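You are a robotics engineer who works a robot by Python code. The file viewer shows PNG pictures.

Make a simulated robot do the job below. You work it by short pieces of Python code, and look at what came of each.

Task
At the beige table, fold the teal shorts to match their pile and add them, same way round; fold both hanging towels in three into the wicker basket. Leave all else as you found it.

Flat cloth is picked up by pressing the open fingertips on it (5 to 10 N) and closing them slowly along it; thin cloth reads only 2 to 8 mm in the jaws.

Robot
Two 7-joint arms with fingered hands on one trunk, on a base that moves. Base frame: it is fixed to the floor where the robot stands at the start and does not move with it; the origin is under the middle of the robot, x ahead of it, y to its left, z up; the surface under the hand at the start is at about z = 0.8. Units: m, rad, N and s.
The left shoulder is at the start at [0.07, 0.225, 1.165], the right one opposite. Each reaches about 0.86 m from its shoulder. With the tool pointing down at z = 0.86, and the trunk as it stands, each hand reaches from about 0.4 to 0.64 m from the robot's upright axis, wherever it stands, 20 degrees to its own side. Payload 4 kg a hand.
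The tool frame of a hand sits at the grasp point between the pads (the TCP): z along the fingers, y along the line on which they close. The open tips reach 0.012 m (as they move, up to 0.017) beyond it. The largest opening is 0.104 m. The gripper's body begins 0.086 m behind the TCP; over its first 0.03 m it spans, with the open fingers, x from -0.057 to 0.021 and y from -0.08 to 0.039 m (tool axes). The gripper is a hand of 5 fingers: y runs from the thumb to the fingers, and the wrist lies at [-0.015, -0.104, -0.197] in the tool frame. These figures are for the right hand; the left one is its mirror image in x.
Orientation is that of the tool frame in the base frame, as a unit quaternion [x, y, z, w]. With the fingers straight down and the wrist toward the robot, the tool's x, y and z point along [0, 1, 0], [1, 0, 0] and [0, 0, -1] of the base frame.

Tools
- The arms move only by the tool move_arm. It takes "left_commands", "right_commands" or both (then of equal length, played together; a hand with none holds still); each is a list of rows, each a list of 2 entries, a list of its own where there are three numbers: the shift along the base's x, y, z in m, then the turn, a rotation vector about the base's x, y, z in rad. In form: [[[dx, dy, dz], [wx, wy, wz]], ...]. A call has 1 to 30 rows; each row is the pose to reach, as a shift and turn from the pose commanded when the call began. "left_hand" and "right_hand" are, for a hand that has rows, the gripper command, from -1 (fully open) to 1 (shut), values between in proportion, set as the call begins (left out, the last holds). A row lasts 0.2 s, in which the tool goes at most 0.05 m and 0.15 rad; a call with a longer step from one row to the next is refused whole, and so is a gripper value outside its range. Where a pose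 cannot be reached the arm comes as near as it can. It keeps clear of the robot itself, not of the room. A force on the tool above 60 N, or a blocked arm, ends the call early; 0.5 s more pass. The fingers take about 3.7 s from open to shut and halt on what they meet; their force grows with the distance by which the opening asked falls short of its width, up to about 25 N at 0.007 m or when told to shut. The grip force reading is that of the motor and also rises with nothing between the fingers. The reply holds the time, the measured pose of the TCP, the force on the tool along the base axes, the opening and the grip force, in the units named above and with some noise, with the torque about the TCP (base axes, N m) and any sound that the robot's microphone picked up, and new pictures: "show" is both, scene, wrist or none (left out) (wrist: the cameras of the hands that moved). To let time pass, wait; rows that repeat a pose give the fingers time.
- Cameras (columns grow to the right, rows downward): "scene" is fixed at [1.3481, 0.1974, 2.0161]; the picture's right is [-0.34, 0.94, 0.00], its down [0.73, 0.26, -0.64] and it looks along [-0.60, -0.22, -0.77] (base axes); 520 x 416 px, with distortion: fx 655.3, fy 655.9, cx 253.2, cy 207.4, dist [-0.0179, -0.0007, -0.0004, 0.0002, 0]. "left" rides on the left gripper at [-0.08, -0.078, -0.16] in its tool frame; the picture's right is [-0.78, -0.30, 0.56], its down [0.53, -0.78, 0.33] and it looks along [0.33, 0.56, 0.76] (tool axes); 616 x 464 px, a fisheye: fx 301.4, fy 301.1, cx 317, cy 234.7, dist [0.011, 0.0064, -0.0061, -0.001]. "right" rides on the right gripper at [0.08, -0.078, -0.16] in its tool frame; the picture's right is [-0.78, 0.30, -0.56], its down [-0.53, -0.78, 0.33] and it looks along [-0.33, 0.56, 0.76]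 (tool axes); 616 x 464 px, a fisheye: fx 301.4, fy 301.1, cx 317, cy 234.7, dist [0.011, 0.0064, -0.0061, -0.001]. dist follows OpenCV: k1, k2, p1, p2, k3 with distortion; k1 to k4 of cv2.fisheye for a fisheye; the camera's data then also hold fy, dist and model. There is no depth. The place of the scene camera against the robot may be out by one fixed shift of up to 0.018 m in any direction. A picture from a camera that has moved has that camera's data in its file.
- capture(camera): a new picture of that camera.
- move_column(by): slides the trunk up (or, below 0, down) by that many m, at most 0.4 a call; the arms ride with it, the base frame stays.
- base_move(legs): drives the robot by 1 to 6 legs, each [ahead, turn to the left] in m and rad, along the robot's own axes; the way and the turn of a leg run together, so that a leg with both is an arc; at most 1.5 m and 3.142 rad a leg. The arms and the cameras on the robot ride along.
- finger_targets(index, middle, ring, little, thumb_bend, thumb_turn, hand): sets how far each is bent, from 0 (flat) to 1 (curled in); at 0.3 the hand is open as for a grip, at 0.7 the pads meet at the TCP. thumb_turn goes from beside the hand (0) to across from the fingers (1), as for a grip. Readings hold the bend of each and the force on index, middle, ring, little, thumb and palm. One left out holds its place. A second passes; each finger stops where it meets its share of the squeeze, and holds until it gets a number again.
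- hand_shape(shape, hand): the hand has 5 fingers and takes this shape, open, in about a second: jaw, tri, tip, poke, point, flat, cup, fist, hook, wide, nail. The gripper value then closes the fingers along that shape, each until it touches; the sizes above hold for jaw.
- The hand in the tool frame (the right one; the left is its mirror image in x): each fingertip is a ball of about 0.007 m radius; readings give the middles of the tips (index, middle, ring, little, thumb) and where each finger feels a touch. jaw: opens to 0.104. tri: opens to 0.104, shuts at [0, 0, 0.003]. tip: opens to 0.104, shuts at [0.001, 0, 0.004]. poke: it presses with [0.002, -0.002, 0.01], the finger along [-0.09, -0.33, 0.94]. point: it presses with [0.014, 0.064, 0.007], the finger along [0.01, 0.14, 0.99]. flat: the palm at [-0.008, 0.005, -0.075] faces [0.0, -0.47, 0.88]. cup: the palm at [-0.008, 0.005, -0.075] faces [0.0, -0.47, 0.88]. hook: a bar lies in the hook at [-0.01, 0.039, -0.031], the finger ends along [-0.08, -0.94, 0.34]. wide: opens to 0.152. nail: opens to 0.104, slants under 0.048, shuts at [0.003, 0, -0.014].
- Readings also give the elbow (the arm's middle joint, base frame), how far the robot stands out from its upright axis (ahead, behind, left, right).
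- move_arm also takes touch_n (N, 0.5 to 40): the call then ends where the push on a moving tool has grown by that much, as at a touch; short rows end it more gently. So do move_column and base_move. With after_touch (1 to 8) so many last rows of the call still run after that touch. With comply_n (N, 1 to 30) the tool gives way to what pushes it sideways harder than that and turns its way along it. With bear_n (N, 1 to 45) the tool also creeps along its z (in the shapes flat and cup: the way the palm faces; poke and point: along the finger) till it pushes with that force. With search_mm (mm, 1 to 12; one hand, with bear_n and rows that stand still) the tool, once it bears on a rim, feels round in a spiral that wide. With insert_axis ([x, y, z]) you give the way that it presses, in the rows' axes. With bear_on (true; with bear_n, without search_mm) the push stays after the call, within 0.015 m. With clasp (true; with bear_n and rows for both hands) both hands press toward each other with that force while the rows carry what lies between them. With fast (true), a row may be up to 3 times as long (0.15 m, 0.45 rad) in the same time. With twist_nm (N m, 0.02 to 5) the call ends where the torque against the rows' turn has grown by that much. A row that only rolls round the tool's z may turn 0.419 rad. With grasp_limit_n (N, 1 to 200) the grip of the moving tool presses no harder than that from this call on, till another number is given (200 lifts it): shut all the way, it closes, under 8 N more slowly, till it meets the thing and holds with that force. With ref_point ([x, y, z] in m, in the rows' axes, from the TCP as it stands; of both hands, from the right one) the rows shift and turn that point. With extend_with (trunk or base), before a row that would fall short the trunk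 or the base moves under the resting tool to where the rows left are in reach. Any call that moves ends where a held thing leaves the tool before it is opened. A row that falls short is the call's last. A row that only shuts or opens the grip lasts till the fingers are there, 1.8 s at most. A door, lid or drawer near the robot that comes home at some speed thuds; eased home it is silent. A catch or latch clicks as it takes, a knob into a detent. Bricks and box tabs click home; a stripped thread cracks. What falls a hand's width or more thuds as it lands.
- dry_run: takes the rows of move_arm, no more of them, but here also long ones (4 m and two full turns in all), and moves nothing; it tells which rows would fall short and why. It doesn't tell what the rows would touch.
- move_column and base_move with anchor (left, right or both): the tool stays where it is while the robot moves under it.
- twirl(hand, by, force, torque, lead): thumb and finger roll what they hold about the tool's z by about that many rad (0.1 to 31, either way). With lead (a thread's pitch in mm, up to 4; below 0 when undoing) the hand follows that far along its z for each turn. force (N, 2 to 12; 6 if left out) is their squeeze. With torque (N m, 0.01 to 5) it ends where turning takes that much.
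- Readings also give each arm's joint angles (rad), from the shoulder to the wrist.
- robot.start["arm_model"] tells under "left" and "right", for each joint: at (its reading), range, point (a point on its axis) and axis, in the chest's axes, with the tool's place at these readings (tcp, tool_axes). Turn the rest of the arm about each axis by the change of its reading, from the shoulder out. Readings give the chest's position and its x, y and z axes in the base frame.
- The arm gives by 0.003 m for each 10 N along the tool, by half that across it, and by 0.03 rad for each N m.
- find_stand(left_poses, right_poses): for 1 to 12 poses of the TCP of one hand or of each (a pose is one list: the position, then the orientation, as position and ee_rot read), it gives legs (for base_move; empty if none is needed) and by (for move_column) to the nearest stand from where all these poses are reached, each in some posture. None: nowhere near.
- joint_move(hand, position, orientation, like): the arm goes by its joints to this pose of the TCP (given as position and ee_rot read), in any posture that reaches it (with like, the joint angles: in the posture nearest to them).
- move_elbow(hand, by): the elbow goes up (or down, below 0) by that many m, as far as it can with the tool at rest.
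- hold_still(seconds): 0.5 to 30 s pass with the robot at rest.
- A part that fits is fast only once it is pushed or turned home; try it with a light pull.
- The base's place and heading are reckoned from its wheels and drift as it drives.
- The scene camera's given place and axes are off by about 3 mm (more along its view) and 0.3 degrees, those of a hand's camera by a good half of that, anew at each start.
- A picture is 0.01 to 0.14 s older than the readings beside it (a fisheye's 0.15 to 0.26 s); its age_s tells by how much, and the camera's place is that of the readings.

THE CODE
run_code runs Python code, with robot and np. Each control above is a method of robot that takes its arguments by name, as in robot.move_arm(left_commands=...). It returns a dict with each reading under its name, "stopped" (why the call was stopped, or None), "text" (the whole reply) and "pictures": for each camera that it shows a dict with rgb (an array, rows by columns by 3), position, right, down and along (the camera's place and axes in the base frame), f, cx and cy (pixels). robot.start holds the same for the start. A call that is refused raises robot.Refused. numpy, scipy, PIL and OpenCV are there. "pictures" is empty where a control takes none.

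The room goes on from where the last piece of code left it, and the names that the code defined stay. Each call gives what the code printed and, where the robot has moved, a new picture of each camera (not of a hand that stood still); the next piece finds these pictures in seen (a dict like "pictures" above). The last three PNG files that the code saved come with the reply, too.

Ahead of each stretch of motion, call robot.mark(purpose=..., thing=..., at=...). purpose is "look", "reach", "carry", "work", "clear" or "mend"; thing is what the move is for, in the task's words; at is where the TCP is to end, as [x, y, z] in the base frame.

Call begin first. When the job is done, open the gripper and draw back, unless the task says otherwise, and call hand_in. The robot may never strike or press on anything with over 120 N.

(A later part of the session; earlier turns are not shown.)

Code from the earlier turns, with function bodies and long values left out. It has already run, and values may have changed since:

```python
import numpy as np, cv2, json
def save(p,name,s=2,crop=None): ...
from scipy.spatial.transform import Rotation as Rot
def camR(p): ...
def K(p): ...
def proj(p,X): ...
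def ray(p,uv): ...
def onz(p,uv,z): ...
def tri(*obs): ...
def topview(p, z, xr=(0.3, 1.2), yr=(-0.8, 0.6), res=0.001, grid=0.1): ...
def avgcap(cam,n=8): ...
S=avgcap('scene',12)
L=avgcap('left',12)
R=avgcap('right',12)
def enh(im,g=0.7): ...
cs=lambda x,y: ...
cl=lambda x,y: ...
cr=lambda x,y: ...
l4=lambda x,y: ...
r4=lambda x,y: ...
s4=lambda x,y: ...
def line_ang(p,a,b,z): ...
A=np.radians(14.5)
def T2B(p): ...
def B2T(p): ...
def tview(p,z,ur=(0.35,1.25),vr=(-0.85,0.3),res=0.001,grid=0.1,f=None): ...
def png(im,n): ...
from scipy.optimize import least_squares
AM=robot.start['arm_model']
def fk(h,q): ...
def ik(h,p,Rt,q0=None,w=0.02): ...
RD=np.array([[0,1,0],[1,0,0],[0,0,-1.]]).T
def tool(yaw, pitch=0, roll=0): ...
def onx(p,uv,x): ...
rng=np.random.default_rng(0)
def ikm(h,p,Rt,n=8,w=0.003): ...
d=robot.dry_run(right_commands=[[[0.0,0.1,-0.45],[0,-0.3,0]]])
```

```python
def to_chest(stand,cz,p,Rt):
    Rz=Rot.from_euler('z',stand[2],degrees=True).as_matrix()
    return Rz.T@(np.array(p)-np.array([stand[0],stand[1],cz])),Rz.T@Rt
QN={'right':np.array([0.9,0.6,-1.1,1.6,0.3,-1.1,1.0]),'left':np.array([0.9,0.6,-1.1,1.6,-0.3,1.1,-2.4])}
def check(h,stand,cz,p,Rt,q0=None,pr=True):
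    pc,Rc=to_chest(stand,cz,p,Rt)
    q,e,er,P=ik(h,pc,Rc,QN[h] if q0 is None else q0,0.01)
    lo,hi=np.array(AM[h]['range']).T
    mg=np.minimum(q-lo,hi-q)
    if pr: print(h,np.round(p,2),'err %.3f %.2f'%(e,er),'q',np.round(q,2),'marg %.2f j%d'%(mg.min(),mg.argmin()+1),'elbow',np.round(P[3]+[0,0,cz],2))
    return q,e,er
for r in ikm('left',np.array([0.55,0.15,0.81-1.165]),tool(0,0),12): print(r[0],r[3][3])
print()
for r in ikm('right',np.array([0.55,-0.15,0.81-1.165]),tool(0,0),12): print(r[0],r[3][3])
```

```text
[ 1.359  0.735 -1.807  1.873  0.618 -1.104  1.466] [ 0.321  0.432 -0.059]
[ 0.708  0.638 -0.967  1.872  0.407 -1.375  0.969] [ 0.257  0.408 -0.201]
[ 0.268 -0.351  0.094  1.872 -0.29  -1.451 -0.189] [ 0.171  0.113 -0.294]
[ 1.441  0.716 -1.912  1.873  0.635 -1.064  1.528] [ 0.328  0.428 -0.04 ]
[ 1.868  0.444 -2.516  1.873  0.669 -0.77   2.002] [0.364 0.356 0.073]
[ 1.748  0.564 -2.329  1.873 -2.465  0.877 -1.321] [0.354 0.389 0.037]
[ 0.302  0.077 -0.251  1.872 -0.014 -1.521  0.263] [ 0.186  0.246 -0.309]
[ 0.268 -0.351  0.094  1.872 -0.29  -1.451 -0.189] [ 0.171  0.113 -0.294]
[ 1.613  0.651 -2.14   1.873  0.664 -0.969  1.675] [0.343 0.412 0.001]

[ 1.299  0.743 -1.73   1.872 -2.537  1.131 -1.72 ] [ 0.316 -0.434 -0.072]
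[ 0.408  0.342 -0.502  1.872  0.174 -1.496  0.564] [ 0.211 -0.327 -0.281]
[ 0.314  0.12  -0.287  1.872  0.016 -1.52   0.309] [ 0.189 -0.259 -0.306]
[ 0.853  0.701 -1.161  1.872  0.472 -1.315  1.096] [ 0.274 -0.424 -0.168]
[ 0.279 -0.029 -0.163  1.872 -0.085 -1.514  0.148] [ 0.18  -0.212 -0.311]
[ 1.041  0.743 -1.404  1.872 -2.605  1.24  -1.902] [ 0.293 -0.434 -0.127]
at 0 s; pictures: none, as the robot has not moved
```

```python
QN={'right':np.array([0.9,0.65,-1.2,1.7,0.45,-1.25,1.1]),'left':np.array([0.9,0.65,-1.2,1.7,0.45,-1.25,1.1])}
for cz in (1.165,1.25):
    print('==== cz',cz)
    print('pinch far corners'); st=(1.55,-0.40,180)
    check('right',st,cz,[1.10,-0.29,0.81],tool(180,0)); check('left',st,cz,[0.985,-0.70,0.81],tool(180,0))
    print('pull'); 
    check('right',st,cz,[1.21,-0.29,1.0],tool(180,0)); check('left',st,cz,[1.12,-0.70,0.96],tool(180,0))
    print('land'); st=(1.27,-0.40,180)
    for pt in (-30,-45):
        check('right',st,cz,[0.70,-0.29,0.825],tool(180,pt)); check('left',st,cz,[0.81,-0.70,0.825],tool(180,pt))
for cz in (1.165,1.25,1.33):
  for st in ((1.30,-0.40,180),(1.35,-0.40,150),(1.42,-0.6,150),(1.40,-0.75,135)):
    print('ridge',cz,st)
    check('right',st,cz,[0.945,-0.455,0.81],tool(90,0)); check('left',st,cz,[0.725,-0.455,0.81],tool(90,0))
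for cz in (1.1,1.165):
  for st in ((1.25,-0.22,165),(1.20,-0.25,162),(1.2,-0.35,155)):
    print('pile',cz,st)
    check('right',st,cz,[0.51,0.06,0.85],tool(180,20)); check('left',st,cz,[0.51,-0.16,0.85],tool(180,20))
```

```text
==== cz 1.165
pinch far corners
right [ 1.1  -0.29  0.81] err 0.000 0.00 q [ 0.77  0.7  -1.26  2.18  0.32 -1.54  1.31] marg 0.34 j4 elbow [ 0.26 -0.42  0.98]
left [ 0.98 -0.7   0.81] err 0.000 0.00 q [ 0.86  1.04 -1.15  1.79  0.71 -0.99  0.88] marg 0.72 j4 elbow [0.21 0.5  1.05]
pull
right [ 1.21 -0.29  1.  ] err 0.025 0.14 q [ 1.51  0.59 -1.3   2.46  1.21 -1.96  1.74] marg 0.05 j4 elbow [ 0.35 -0.39  1.15]
left [ 1.12 -0.7   0.96] err 0.000 0.00 q [ 1.02  1.45 -1.03  2.4   0.99 -1.24  1.01] marg 0.12 j4 elbow [0.12 0.55 1.14]
land
right [ 0.7  -0.29  0.82] err 0.000 0.00 q [ 1.06  0.38 -1.09  1.31  0.96 -1.61  0.78] marg 0.40 j6 elbow [ 0.35 -0.33  1.02]
left [ 0.81 -0.7   0.82] err 0.000 0.00 q [ 0.9   1.04 -1.07  1.82  1.15 -1.47  0.7 ] marg 0.54 j6 elbow [0.22 0.5  1.06]
right [ 0.7  -0.29  0.82] err 0.000 0.00 q [ 1.11  0.22 -1.01  0.94  1.02 -1.75  0.58] marg 0.26 j6 elbow [ 0.37 -0.28  1.03]
left [ 0.81 -0.7   0.82] err 0.000 0.00 q [ 0.93  0.88 -1.02  1.57  1.25 -1.71  0.58] marg 0.30 j6 elbow [0.26 0.47 1.04]
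==== cz 1.25
pinch far corners
right [ 1.1  -0.29  0.81] err 0.000 0.00 q [ 0.64  0.67 -1.32  2.    0.15 -1.34  1.34] marg 0.52 j4 elbow [ 0.24 -0.41  1.04]
left [ 0.98 -0.7   0.81] err 0.000 0.00 q [ 0.77  0.95 -1.22  1.63  0.56 -0.82  0.95] marg 0.89 j4 elbow [0.22 0.48 1.11]
pull
right [ 1.21 -0.29  1.  ] err 0.027 0.13 q [ 1.16  0.59 -1.4   2.46  0.76 -1.96  1.65] marg 0.05 j4 elbow [ 0.33 -0.39  1.14]
left [ 1.12 -0.7   0.96] err 0.000 0.00 q [ 0.85  1.41 -1.18  2.34  0.69 -1.07  1.12] marg 0.17 j4 elbow [0.13 0.55 1.21]
land
right [ 0.7  -0.29  0.82] err 0.000 0.00 q [ 0.96  0.33 -1.13  1.17  0.88 -1.43  0.72] marg 0.58 j6 elbow [ 0.33 -0.32  1.07]
left [ 0.81 -0.7   0.82] err 0.000 0.00 q [ 0.79  0.97 -1.14  1.69  1.05 -1.29  0.68] marg 0.72 j6 elbow [0.22 0.49 1.11]
right [ 0.7  -0.29  0.82] err 0.000 0.00 q [ 1.03  0.14 -1.02  0.73  0.95 -1.57  0.48] marg 0.44 j6 elbow [ 0.36 -0.25  1.09]
left [ 0.81 -0.7   0.82] err 0.000 0.00 q [ 0.82  0.81 -1.07  1.43  1.17 -1.54  0.52] marg 0.46 j6 elbow [0.25 0.45 1.09]
ridge 1.165 (1.3, -0.4, 180)
right [ 0.94 -0.46  0.81] err 0.030 0.24 q [ 1.36 -0.27 -1.89  1.25  1.54 -1.96  2.95] marg 0.05 j6 elbow [ 0.37 -0.12  1.09]
left [ 0.72 -0.46  0.81] err 0.000 0.00 q [ 0.91  0.35 -0.87  1.22  1.38 -1.33 -1.  ] marg 0.68 j6 elbow [0.33 0.32 0.98]
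ridge 1.165 (1.35, -0.4, 150)
right [ 0.94 -0.46  0.81] err 0.053 0.31 q [ 1.   -0.35 -1.61  1.45  0.77 -1.96  2.74] marg 0.05 j2 elbow [ 0.32 -0.09  1.  ]
left [ 0.72 -0.46  0.81] err 0.000 0.00 q [ 0.47  1.03 -0.5   1.51  1.6  -1.17 -0.95] marg 0.84 j6 elbow [0.17 0.5  1.01]
ridge 1.165 (1.42, -0.6, 150)
right [ 0.94 -0.46  0.81] err 0.000 0.00 q [ 1.19 -0.31 -1.63  1.09  0.81 -1.96  2.42] marg 0.05 j6 elbow [ 0.36 -0.11  1.05]
left [ 0.72 -0.46  0.81] err 0.000 0.00 q [ 0.97  0.46 -0.71  0.89  1.33 -1.21 -0.95] marg 0.80 j6 elbow [0.33 0.36 1.01]
ridge 1.165 (1.4, -0.75, 135)
right [ 0.94 -0.46  0.81] err 0.000 0.00 q [ 0.95 -0.3  -1.25  1.06  0.19 -1.91  1.87] marg 0.10 j6 elbow [ 0.33 -0.11  0.99]
left [ 0.72 -0.46  0.81] err 0.000 0.00 q [ 0.96  0.55 -0.74  0.94  1.3  -1.09 -0.73] marg 0.90 j4 elbow [0.31 0.39 1.01]
ridge 1.25 (1.3, -0.4, 180)
right [ 0.94 -0.46  0.81] err 0.024 0.16 q [ 1.03 -0.22 -1.77  1.17  1.12 -1.96  2.95] marg 0.05 j6 elbow [ 0.34 -0.13  1.08]
left [ 0.72 -0.46  0.81] err 0.000 0.00 q [ 0.82  0.27 -0.87  1.02  1.34 -1.22 -1.18] marg 0.67 j2 elbow [0.31 0.3  1.04]
ridge 1.25 (1.35, -0.4, 150)
right [ 0.94 -0.46  0.81] err 0.052 0.29 q [ 0.68 -0.35 -1.57  1.31  0.34 -1.91  2.56] marg 0.05 j2 elbow [ 0.26 -0.09  1.01]
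left [ 0.72 -0.46  0.81] err 0.000 0.00 q [ 0.4   0.9  -0.51  1.34  1.55 -1.09 -1.11] marg 0.92 j6 elbow [0.17 0.48 1.06]
ridge 1.25 (1.42, -0.6, 150)
right [ 0.94 -0.46  0.81] err 0.001 0.00 q [ 0.96 -0.35 -1.56  0.88  0.51 -1.83  2.31] marg 0.05 j2 elbow [ 0.32 -0.09  1.08]
left [ 0.72 -0.46  0.81] err 0.000 0.00 q [ 0.93  0.34 -0.65  0.61  1.31 -1.1  -1.19] marg 0.58 j4 elbow [0.33 0.32 1.07]
ridge 1.25 (1.4, -0.75, 135)
right [ 0.94 -0.46  0.81] err 0.000 0.00 q [ 0.86 -0.34 -1.31  0.84  0.15 -1.69  1.92] marg 0.06 j2 elbow [ 0.3  -0.1   1.06]
left [ 0.72 -0.46  0.81] err 0.000 0.00 q [ 0.9   0.43 -0.68  0.68  1.29 -0.97 -0.95] marg 0.64 j4 elbow [0.32 0.35 1.07]
ridge 1.33 (1.3, -0.4, 180)
right [ 0.94 -0.46  0.81] err 0.010 0.07 q [ 0.18 -0.35 -0.84  1.16 -0.53 -1.96  2.37] marg 0.05 j2 elbow [ 0.14 -0.1   1.03]
left [ 0.72 -0.46  0.81] err 0.000 0.00 q [ 0.78  0.13 -0.8   0.69  1.3  -1.13 -1.44] marg 0.54 j2 elbow [0.31 0.26 1.11]
ridge 1.33 (1.35, -0.4, 150)
right [ 0.94 -0.46  0.81] err 0.054 0.30 q [ 0.53 -0.35 -1.57  1.13  0.16 -1.73  2.51] marg 0.05 j2 elbow [ 0.22 -0.09  1.07]
left [ 0.72 -0.46  0.81] err 0.000 0.00 q [ 0.39  0.74 -0.48  1.09  1.51 -1.04 -1.32] marg 0.97 j6 elbow [0.18 0.44 1.11]
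ridge 1.33 (1.42, -0.6, 150)
right [ 0.94 -0.46  0.81] err 0.011 0.06 q [ 0.82 -0.35 -1.57  0.74  0.39 -1.62  2.31] marg 0.05 j2 elbow [ 0.29 -0.09  1.12]
left [ 0.72 -0.46  0.81] err 0.009 0.04 q [ 0.99  0.17 -0.49  0.13  1.3  -0.93 -1.57] marg 0.09 j4 elbow [0.35 0.27 1.17]
ridge 1.33 (1.4, -0.75, 135)
right [ 0.94 -0.46  0.81] err 0.010 0.05 q [ 0.86 -0.35 -1.57  0.65  0.33 -1.43  2.05] marg 0.05 j2 elbow [ 0.3  -0.09  1.13]
left [ 0.72 -0.46  0.81] err 0.007 0.03 q [ 0.98  0.22 -0.47  0.13  1.3  -0.82 -1.4 ] marg 0.09 j4 elbow [0.35 0.29 1.16]
pile 1.1 (1.25, -0.22, 165)
right [0.51 0.06 0.85] err 0.000 0.00 q [ 1.21  0.31 -1.19  1.03  0.65 -0.72  0.6 ] marg 0.71 j2 elbow [ 0.37 -0.31  0.99]
left [ 0.51 -0.16  0.85] err 0.000 0.00 q [ 1.13  0.39 -1.18  1.37  0.21 -1.28  1.23] marg 0.72 j6 elbow [0.36 0.33 0.97]
pile 1.1 (1.2, -0.25, 162)
right [0.51 0.06 0.85] err 0.000 0.00 q [ 1.17  0.42 -1.19  1.24  0.63 -0.76  0.64] marg 0.82 j2 elbow [ 0.36 -0.34  0.99]
left [ 0.51 -0.16  0.85] err 0.000 0.00 q [ 1.08  0.42 -1.18  1.57  0.16 -1.46  1.31] marg 0.55 j6 elbow [0.35 0.34 0.96]
pile 1.1 (1.2, -0.35, 155)
right [0.51 0.06 0.85] err 0.000 0.00 q [ 1.2   0.27 -1.07  0.87  0.96 -0.63  0.11] marg 0.67 j2 elbow [ 0.37 -0.3   0.99]
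left [ 0.51 -0.16  0.85] err 0.000 0.00 q [ 1.13  0.31 -1.2   1.4   0.13 -1.51  1.38] marg 0.50 j6 elbow [0.36 0.31 0.97]
pile 1.165 (1.25, -0.22, 165)
right [0.51 0.06 0.85] err 0.000 0.00 q [ 1.15  0.27 -1.25  0.91  0.59 -0.57  0.65] marg 0.67 j2 elbow [ 0.37 -0.29  1.04]
left [ 0.51 -0.16  0.85] err 0.000 0.00 q [ 1.04  0.36 -1.22  1.28  0.11 -1.17  1.3 ] marg 0.76 j2 elbow [0.35 0.32 1.01]
pile 1.165 (1.2, -0.25, 162)
right [0.51 0.06 0.85] err 0.000 0.00 q [ 1.1   0.39 -1.25  1.14  0.55 -0.62  0.7 ] marg 0.79 j2 elbow [ 0.35 -0.33  1.03]
left [ 0.51 -0.16  0.85] err 0.000 0.00 q [ 0.99  0.4  -1.22  1.48  0.06 -1.35  1.38] marg 0.65 j6 elbow [0.33 0.34 1.  ]
pile 1.165 (1.2, -0.35, 155)
right [0.51 0.06 0.85] err 0.000 0.00 q [ 1.13  0.22 -1.1   0.74  1.01 -0.49  0.01] marg 0.62 j2 elbow [ 0.37 -0.28  1.04]
left [ 0.51 -0.16  0.85] err 0.000 0.00 q [ 1.04  0.29 -1.24  1.31  0.05 -1.4   1.45] marg 0.60 j6 elbow [0.35 0.3  1.01]
at 0 s; pictures: none, as the robot has not moved
```

```python
S0,L0,R0=S,L,R
def state(r):
    x,y,h=r['robot x, y, heading']; p=B2T([x,y,0]); 
    print('base uv',p[:2],'head %.1f'%(np.degrees(h-A)),'chest z %.3f'%r['chest position'][2],'stopped',r['stopped'],'t',r['clock'])
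    for s in('left','right'):
        print(' ',s,B2T(r[s+'_position']),'F',B2T(r[s+'_force']).round(1),'gap',r[s+'_finger_gap'],'gf',r[s+'_finger_force'],'q',np.round(r[s+'_joint angles'],2),'elb',B2T(r[s+'_elbow']).round(2))
robot.mark(purpose='reach',thing='teal shorts',at=T2B([1.10,-0.29,1.0]).tolist())
r=robot.base_move(legs=[[0.12,-0.8]])
state(r); print(r['text'][:600])
```

```text
base uv [ 0.094 -0.071] head -61.7 chest z 1.165 stopped None t 2.9
  left [ 0.521 -0.39   1.272] F [-0.9  0.5  0.6] gap 0.1037 gf 0.0 q [ 2.28  0.89 -1.48  1.78  1.64 -1.7   0.9 ] elb [ 0.62 -0.06  1.31]
  right [ 0.114 -0.637  1.265] F [-0.1 -0.5  0.5] gap 0.1037 gf 0.1 q [ 2.19  0.91 -1.42  1.72 -1.57  1.7  -2.33] elb [-0.21 -0.51  1.29]
clock: 2.9
left_position: [0.602, -0.2474, 1.2716]
left_ee_rot: [0.931, 0.366, 0.0, -0.001]
left_force: [-1.0, 0.3, 0.6]
left_ft_torque: [-0.1, -0.24, 0.0]
left_finger_gap: 0.1037
left_finger_force: 0.0
left_shape: jaw
left_bend: [0.3, 0.3, 0.3, 0.3, 0.3, 0.97]
left_finger forces: [0.1, 0.0, 0.1, 0.1, 0.1, 0.0]
left_fingertips: [[-0.0064, 0.0582, 0.0029], [0.0106, 0.0588, 0.0042], [0.0276, 0.0596, -0.0003], [0.043, 0.0569, -0.0193], [-0.0004, -0.0584, 0.0011]]
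left_joint angles: [2.279, 0.887, -1.48, 1.778, 1.641, -1.7, 0.897]
left_elbow: [0.613, 0.098, 1.312]
right_position: [0.2702, -0.5877,
at 3 s; pictures: scene, right, left
```

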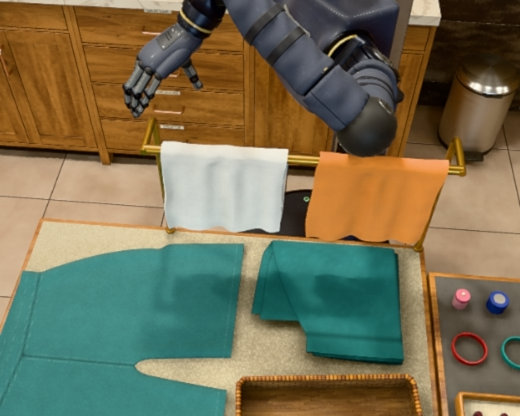

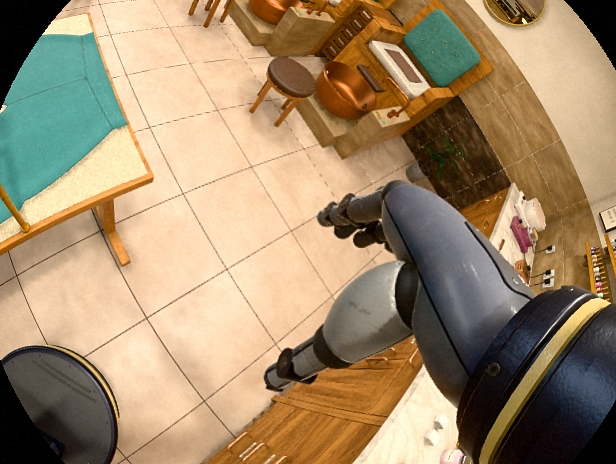

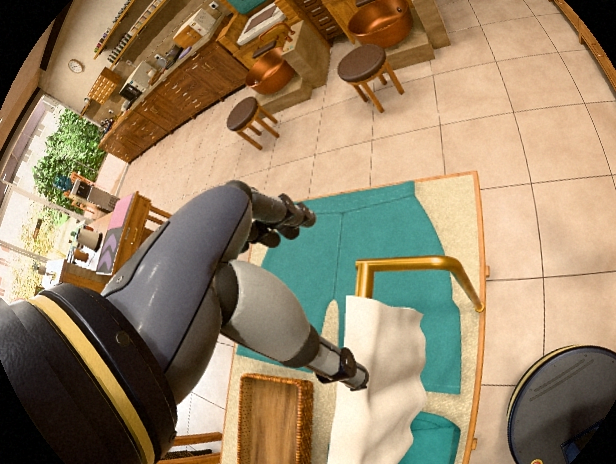

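```python
L1,R1=seen['left'],seen['right']
png(tview(R1,0.0,(-1.0,2.8),(-3.0,0.8),0.004,0.25),'fr.png')
png(tview(L1,0.0,(-1.0,2.8),(-3.0,0.8),0.004,0.25),'fl.png')
save(enh(L1['rgb']),'l.png',4,(200,150,520,464))
```

```text
at 3 s; pictures: fr.png, fl.png, l.png
```

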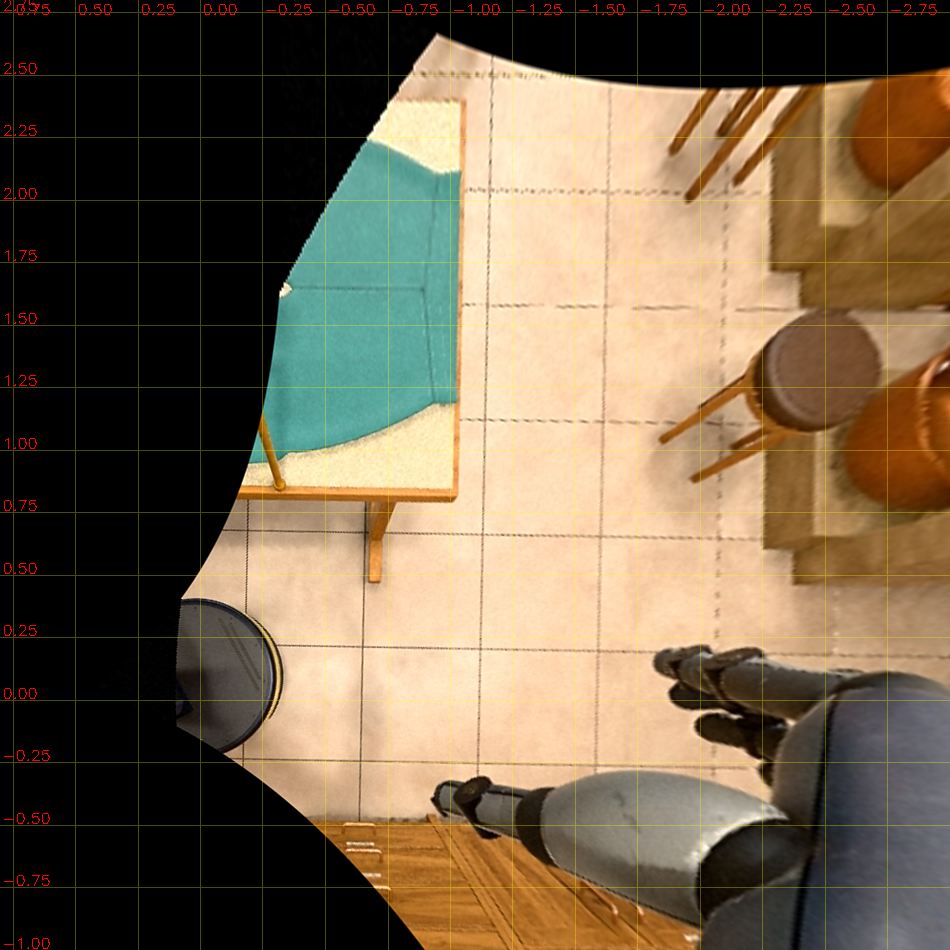

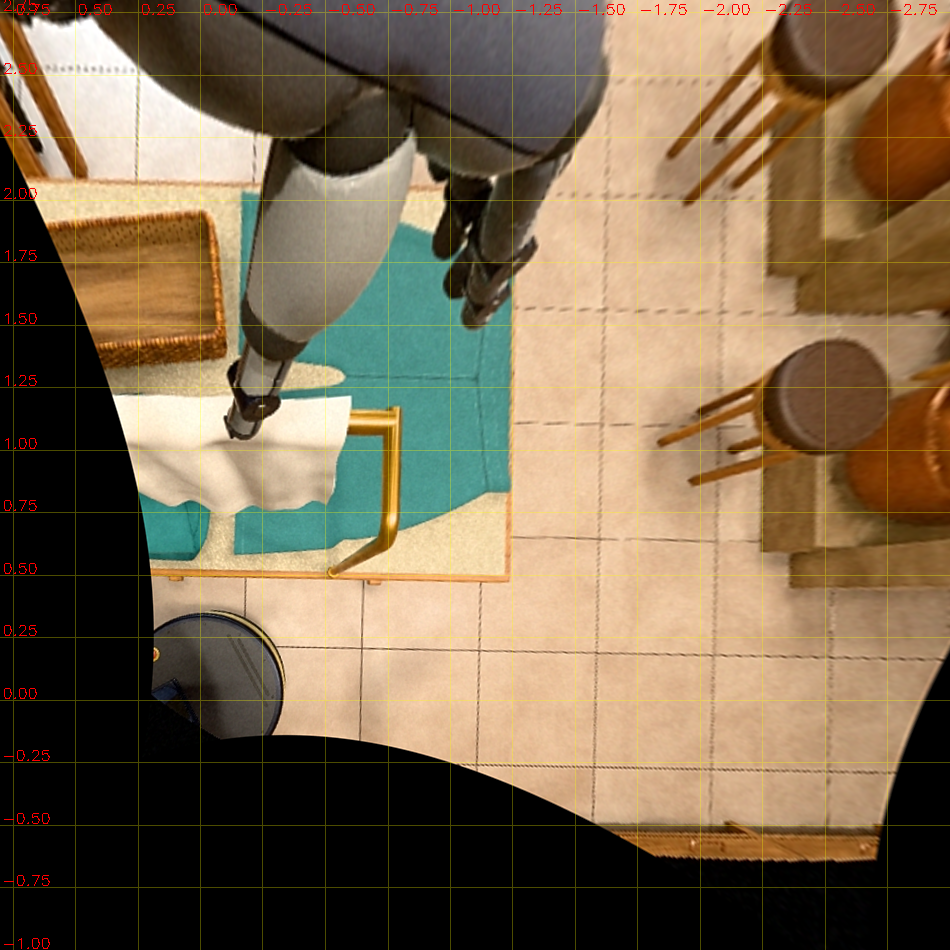

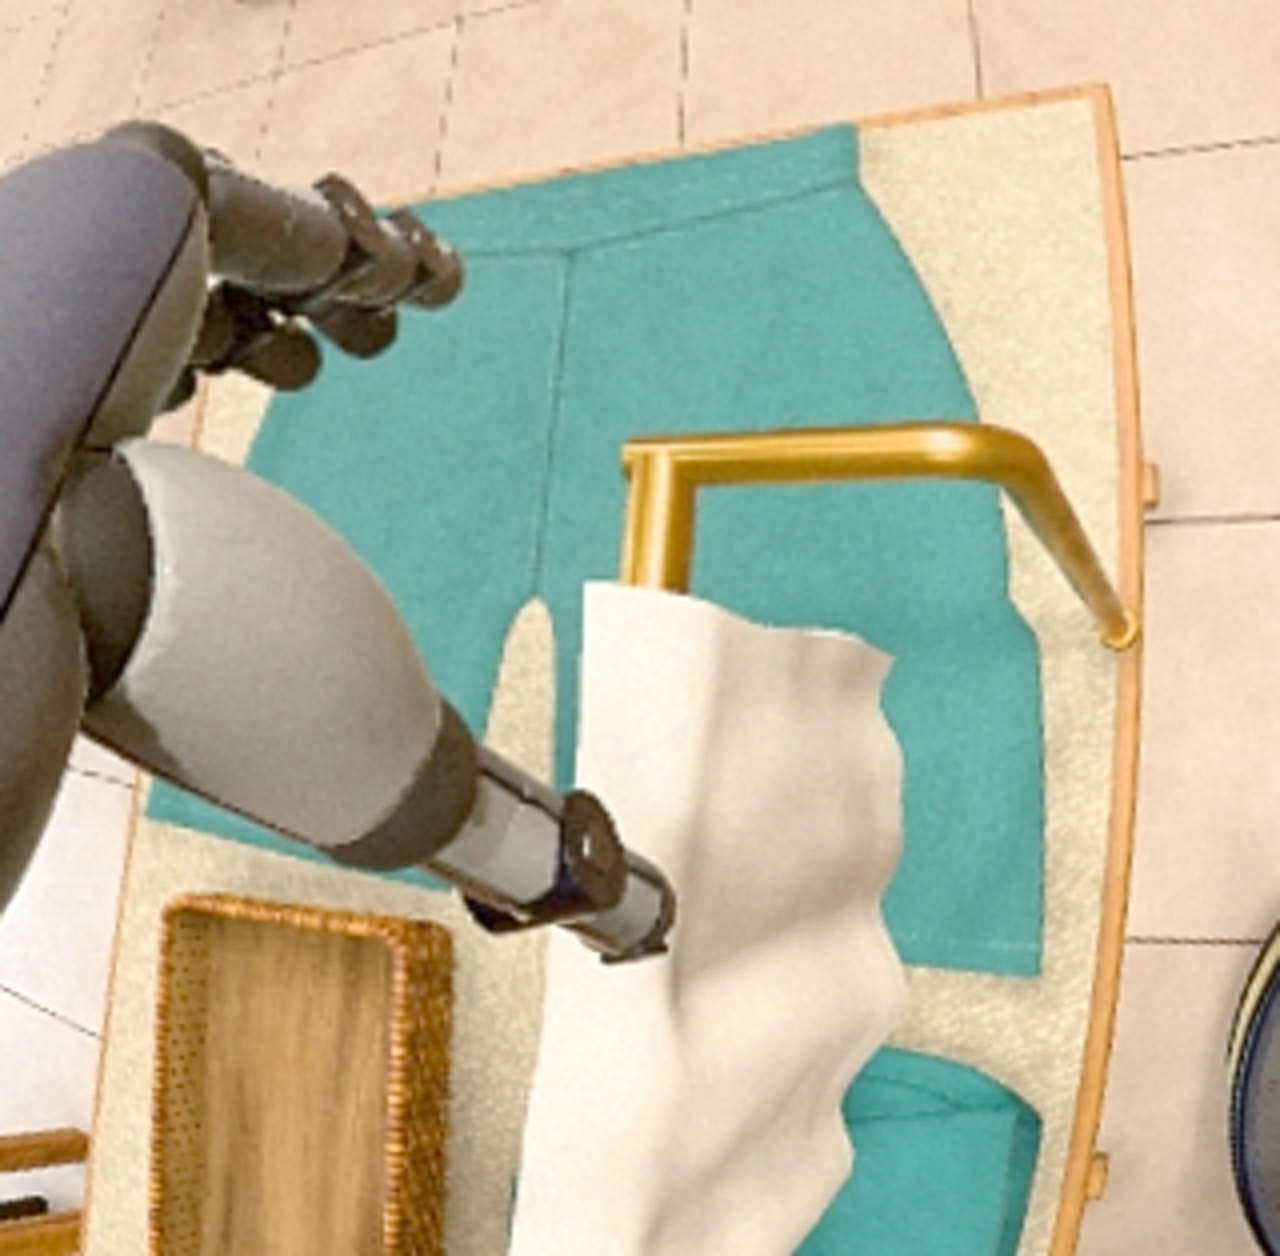

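```python
r=robot.base_move(legs=[[0.1,-0.494],[0.72,0],[0.518,1.571]])
state(r)
```

```text
base uv [ 0.438 -1.234] head 1.4 chest z 1.165 stopped None t 12.6
  left [ 0.917 -0.994  1.271] F [ 0.4 -0.8 -0.8] gap 0.1037 gf 0.1 q [ 2.28  0.89 -1.48  1.78  1.64 -1.7   0.9 ] elb [ 0.67 -0.76  1.31]
  right [ 0.952 -1.468  1.266] F [-0.6 -1.1 -0.3] gap 0.1037 gf 0.1 q [ 2.19  0.91 -1.42  1.72 -1.57  1.7  -2.33] elb [ 0.7  -1.7   1.29]
at 13 s; pictures: scene, right, left
```

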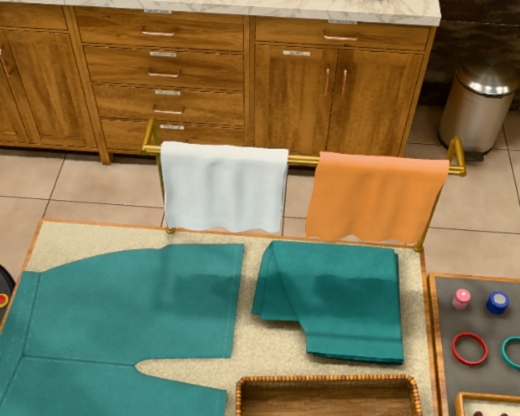

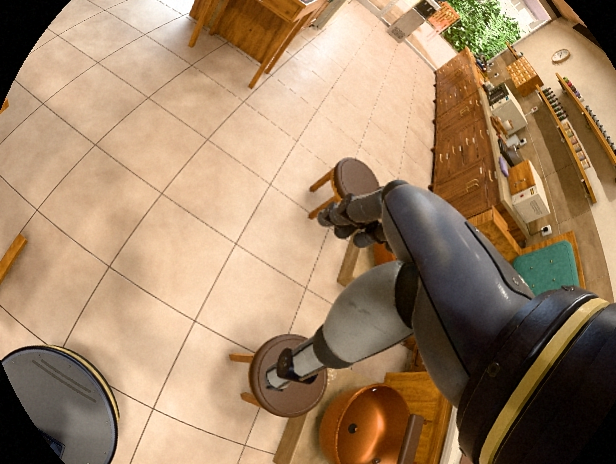

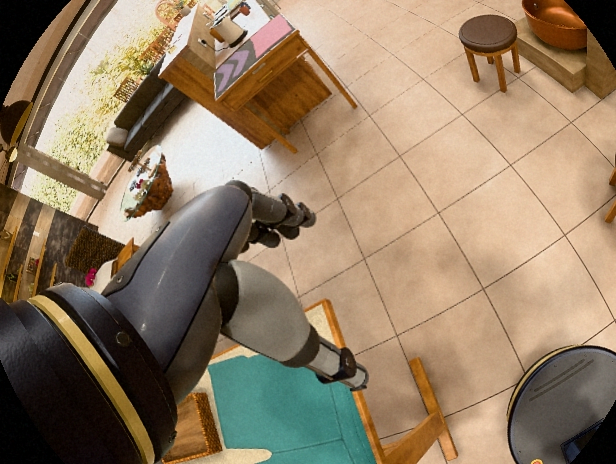

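```python
L2,R2=seen['left'],seen['right']
png(tview(L2,0.0,(0.2,2.8),(-2.0,0.6),0.003,0.2),'fl.png')
png(tview(L2,0.803,(0.6,1.3),(-0.9,0.0),0.001,0.05),'tl.png')
print(seen['scene']['position'])
```

```text
[1.348 0.197 2.016]
at 13 s; pictures: fl.png, tl.png
```

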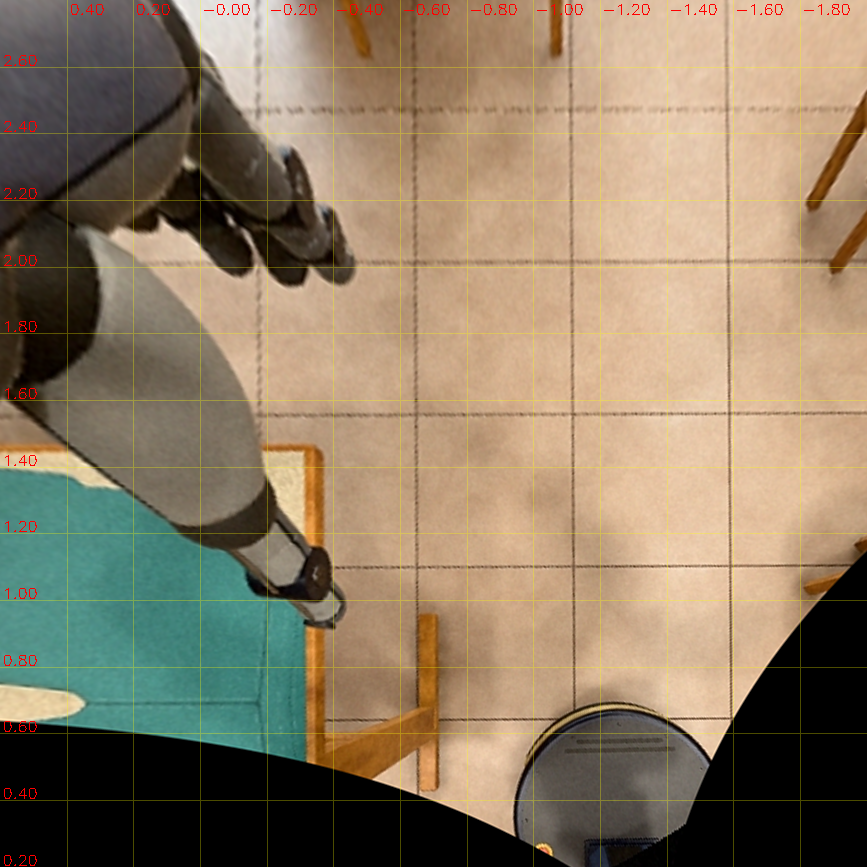

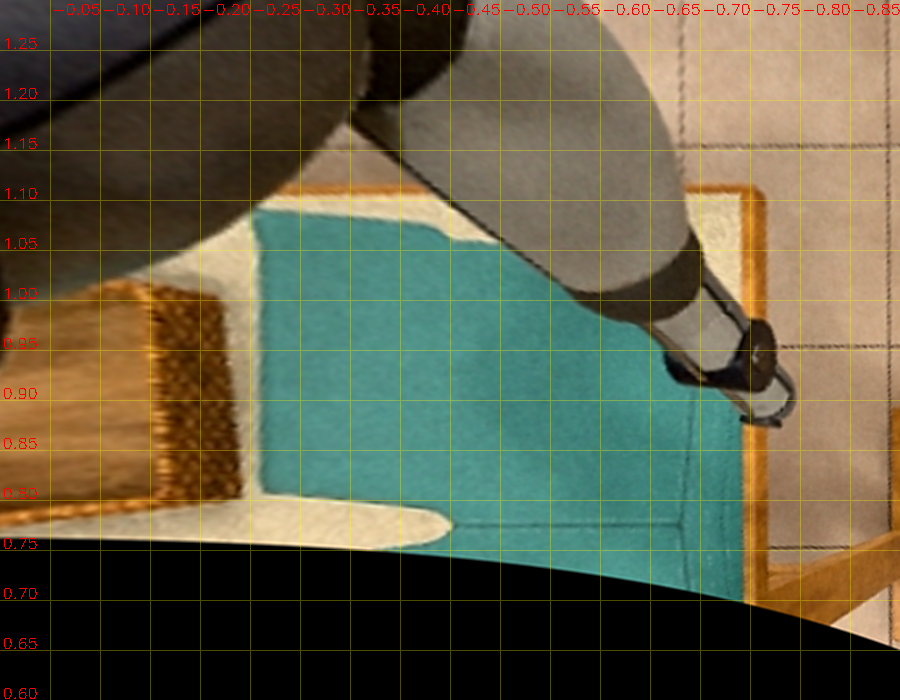

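```python
def margin(h,stand,cz,poses):
    lo,hi=np.array(AM[h]['range']).T; q=QN[h]; m=9
    for p,Rt in poses:
        pc,Rc=to_chest(stand,cz,p,Rt)
        q,e,er,P=ik(h,pc,Rc,q,0.01)
        mm=np.minimum(q-lo,hi-q).min()
        if e>0.002 or er>0.01: mm=-e*10
        m=min(m,mm)
    return m
res=[]
for u in (1.15,1.25,1.35):
  for v in (-0.7,-0.8,-0.9,-1.0):
    if np.hypot(u-0.99,v+0.675)<0.32: continue
    for hd in (105,120,135,150,165):
        mr=margin('right',(u,v,hd),1.22,[([0.945,-0.455,0.81],tool(100,0)),([0.945,-0.455,1.10],tool(110,15))])
        ml=margin('left',(u,v,hd),1.22,[([0.725,-0.455,0.81],tool(85,0)),([0.725,-0.455,1.10],tool(95,15))])
        res.append((min(mr,ml),u,v,hd,mr,ml))
for x in sorted(res,reverse=True)[:22]: print(np.round(x,2))
```

```text
[  0.29   1.15  -1.   105.     0.29   0.72]
[  0.23   1.25  -1.   120.     0.23   0.53]
[  0.15   1.15  -1.   120.     0.15   0.74]
[  0.14   1.25  -0.9  105.     0.14   0.63]
[  0.13   1.35  -0.9  120.     0.13   0.68]
[  0.1    1.25  -1.   105.     0.1    0.9 ]
[  0.06   1.15  -1.   135.     0.06   0.16]
[  0.05   1.25  -0.9  120.     0.05   0.83]
[  0.05   1.35  -0.7  150.     0.05   0.66]
[  0.05   1.35  -0.8  120.     0.05   0.88]
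[  0.05   1.25  -0.9  135.     0.05   0.59]
[ -0.09   1.35  -0.8  150.     0.05  -0.09]
[ -0.1    1.35  -0.7  165.     0.05  -0.1 ]
[ -0.12   1.25  -0.9  150.     0.05  -0.12]
[ -0.13   1.35  -0.9  135.     0.05  -0.13]
[ -0.15   1.35  -0.8  135.    -0.15   0.78]
[ -0.17   1.35  -0.7  120.    -0.17   0.69]
[ -0.23   1.35  -1.   120.     0.06  -0.23]
[ -0.24   1.25  -1.   135.     0.09  -0.24]
[ -0.35   1.35  -0.9  105.    -0.35   0.96]
[ -0.35   1.35  -0.7  135.    -0.35   0.82]
[ -0.37   1.35  -0.8  105.    -0.37   0.7 ]
at 13 s; pictures: none, as the robot has not moved
```

```python
r=robot.base_move(legs=[[0.93,-0.024],[0.628,1.571],[0.19,0],[0.212,1.571]])
state(r)
```

```text
base uv [ 1.6   -0.506] head -172.6 chest z 1.165 stopped None t 26.5
  left [ 1.15  -0.79   1.271] F [-1.8 -0.8 -1.7] gap 0.1037 gf 0.1 q [ 2.27  0.89 -1.48  1.78  1.64 -1.7   0.9 ] elb [ 1.42 -1.    1.31]
  right [ 1.066 -0.322  1.265] F [-0.1 -0.5  0.2] gap 0.1037 gf 0.1 q [ 2.18  0.91 -1.41  1.72 -1.57  1.71 -2.33] elb [ 1.29 -0.07  1.29]
at 27 s; pictures: scene, right, left
```

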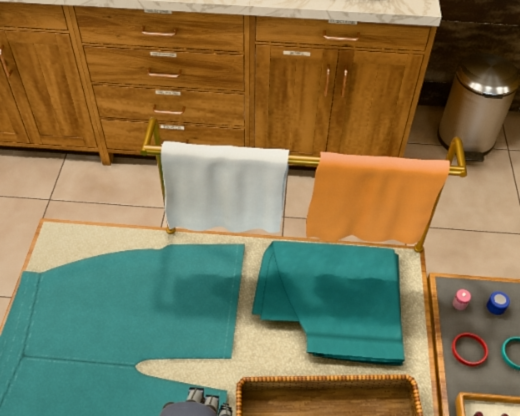

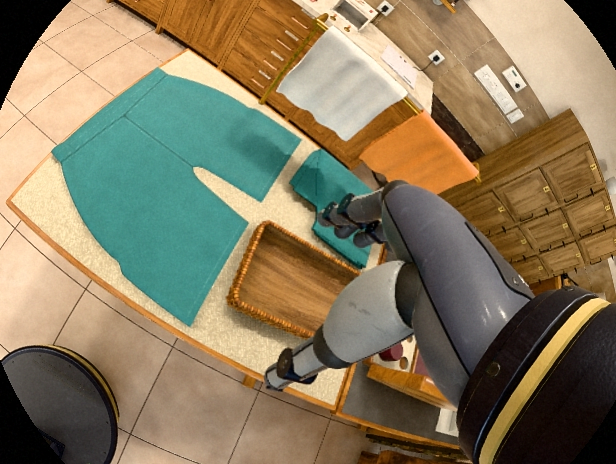

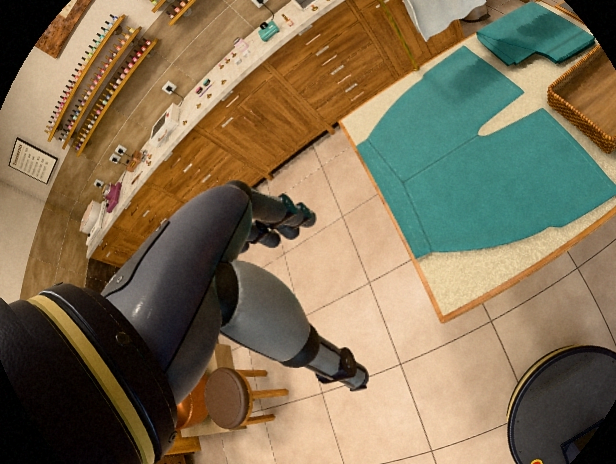

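```python
L3=avgcap('left',6); R3=avgcap('right',6)
png(enh(tview(R3,0.803,(0.35,1.25),(-0.85,0.25),0.0008,0.05)),'a.png')
png(enh(tview(L3,0.803,(0.35,1.25),(-0.85,0.25),0.0008,0.05)),'b.png')
save(enh(R3['rgb']),'r.png',5,(240,0,500,280))
```

```text
at 27 s; pictures: a.png, b.png, r.png
```

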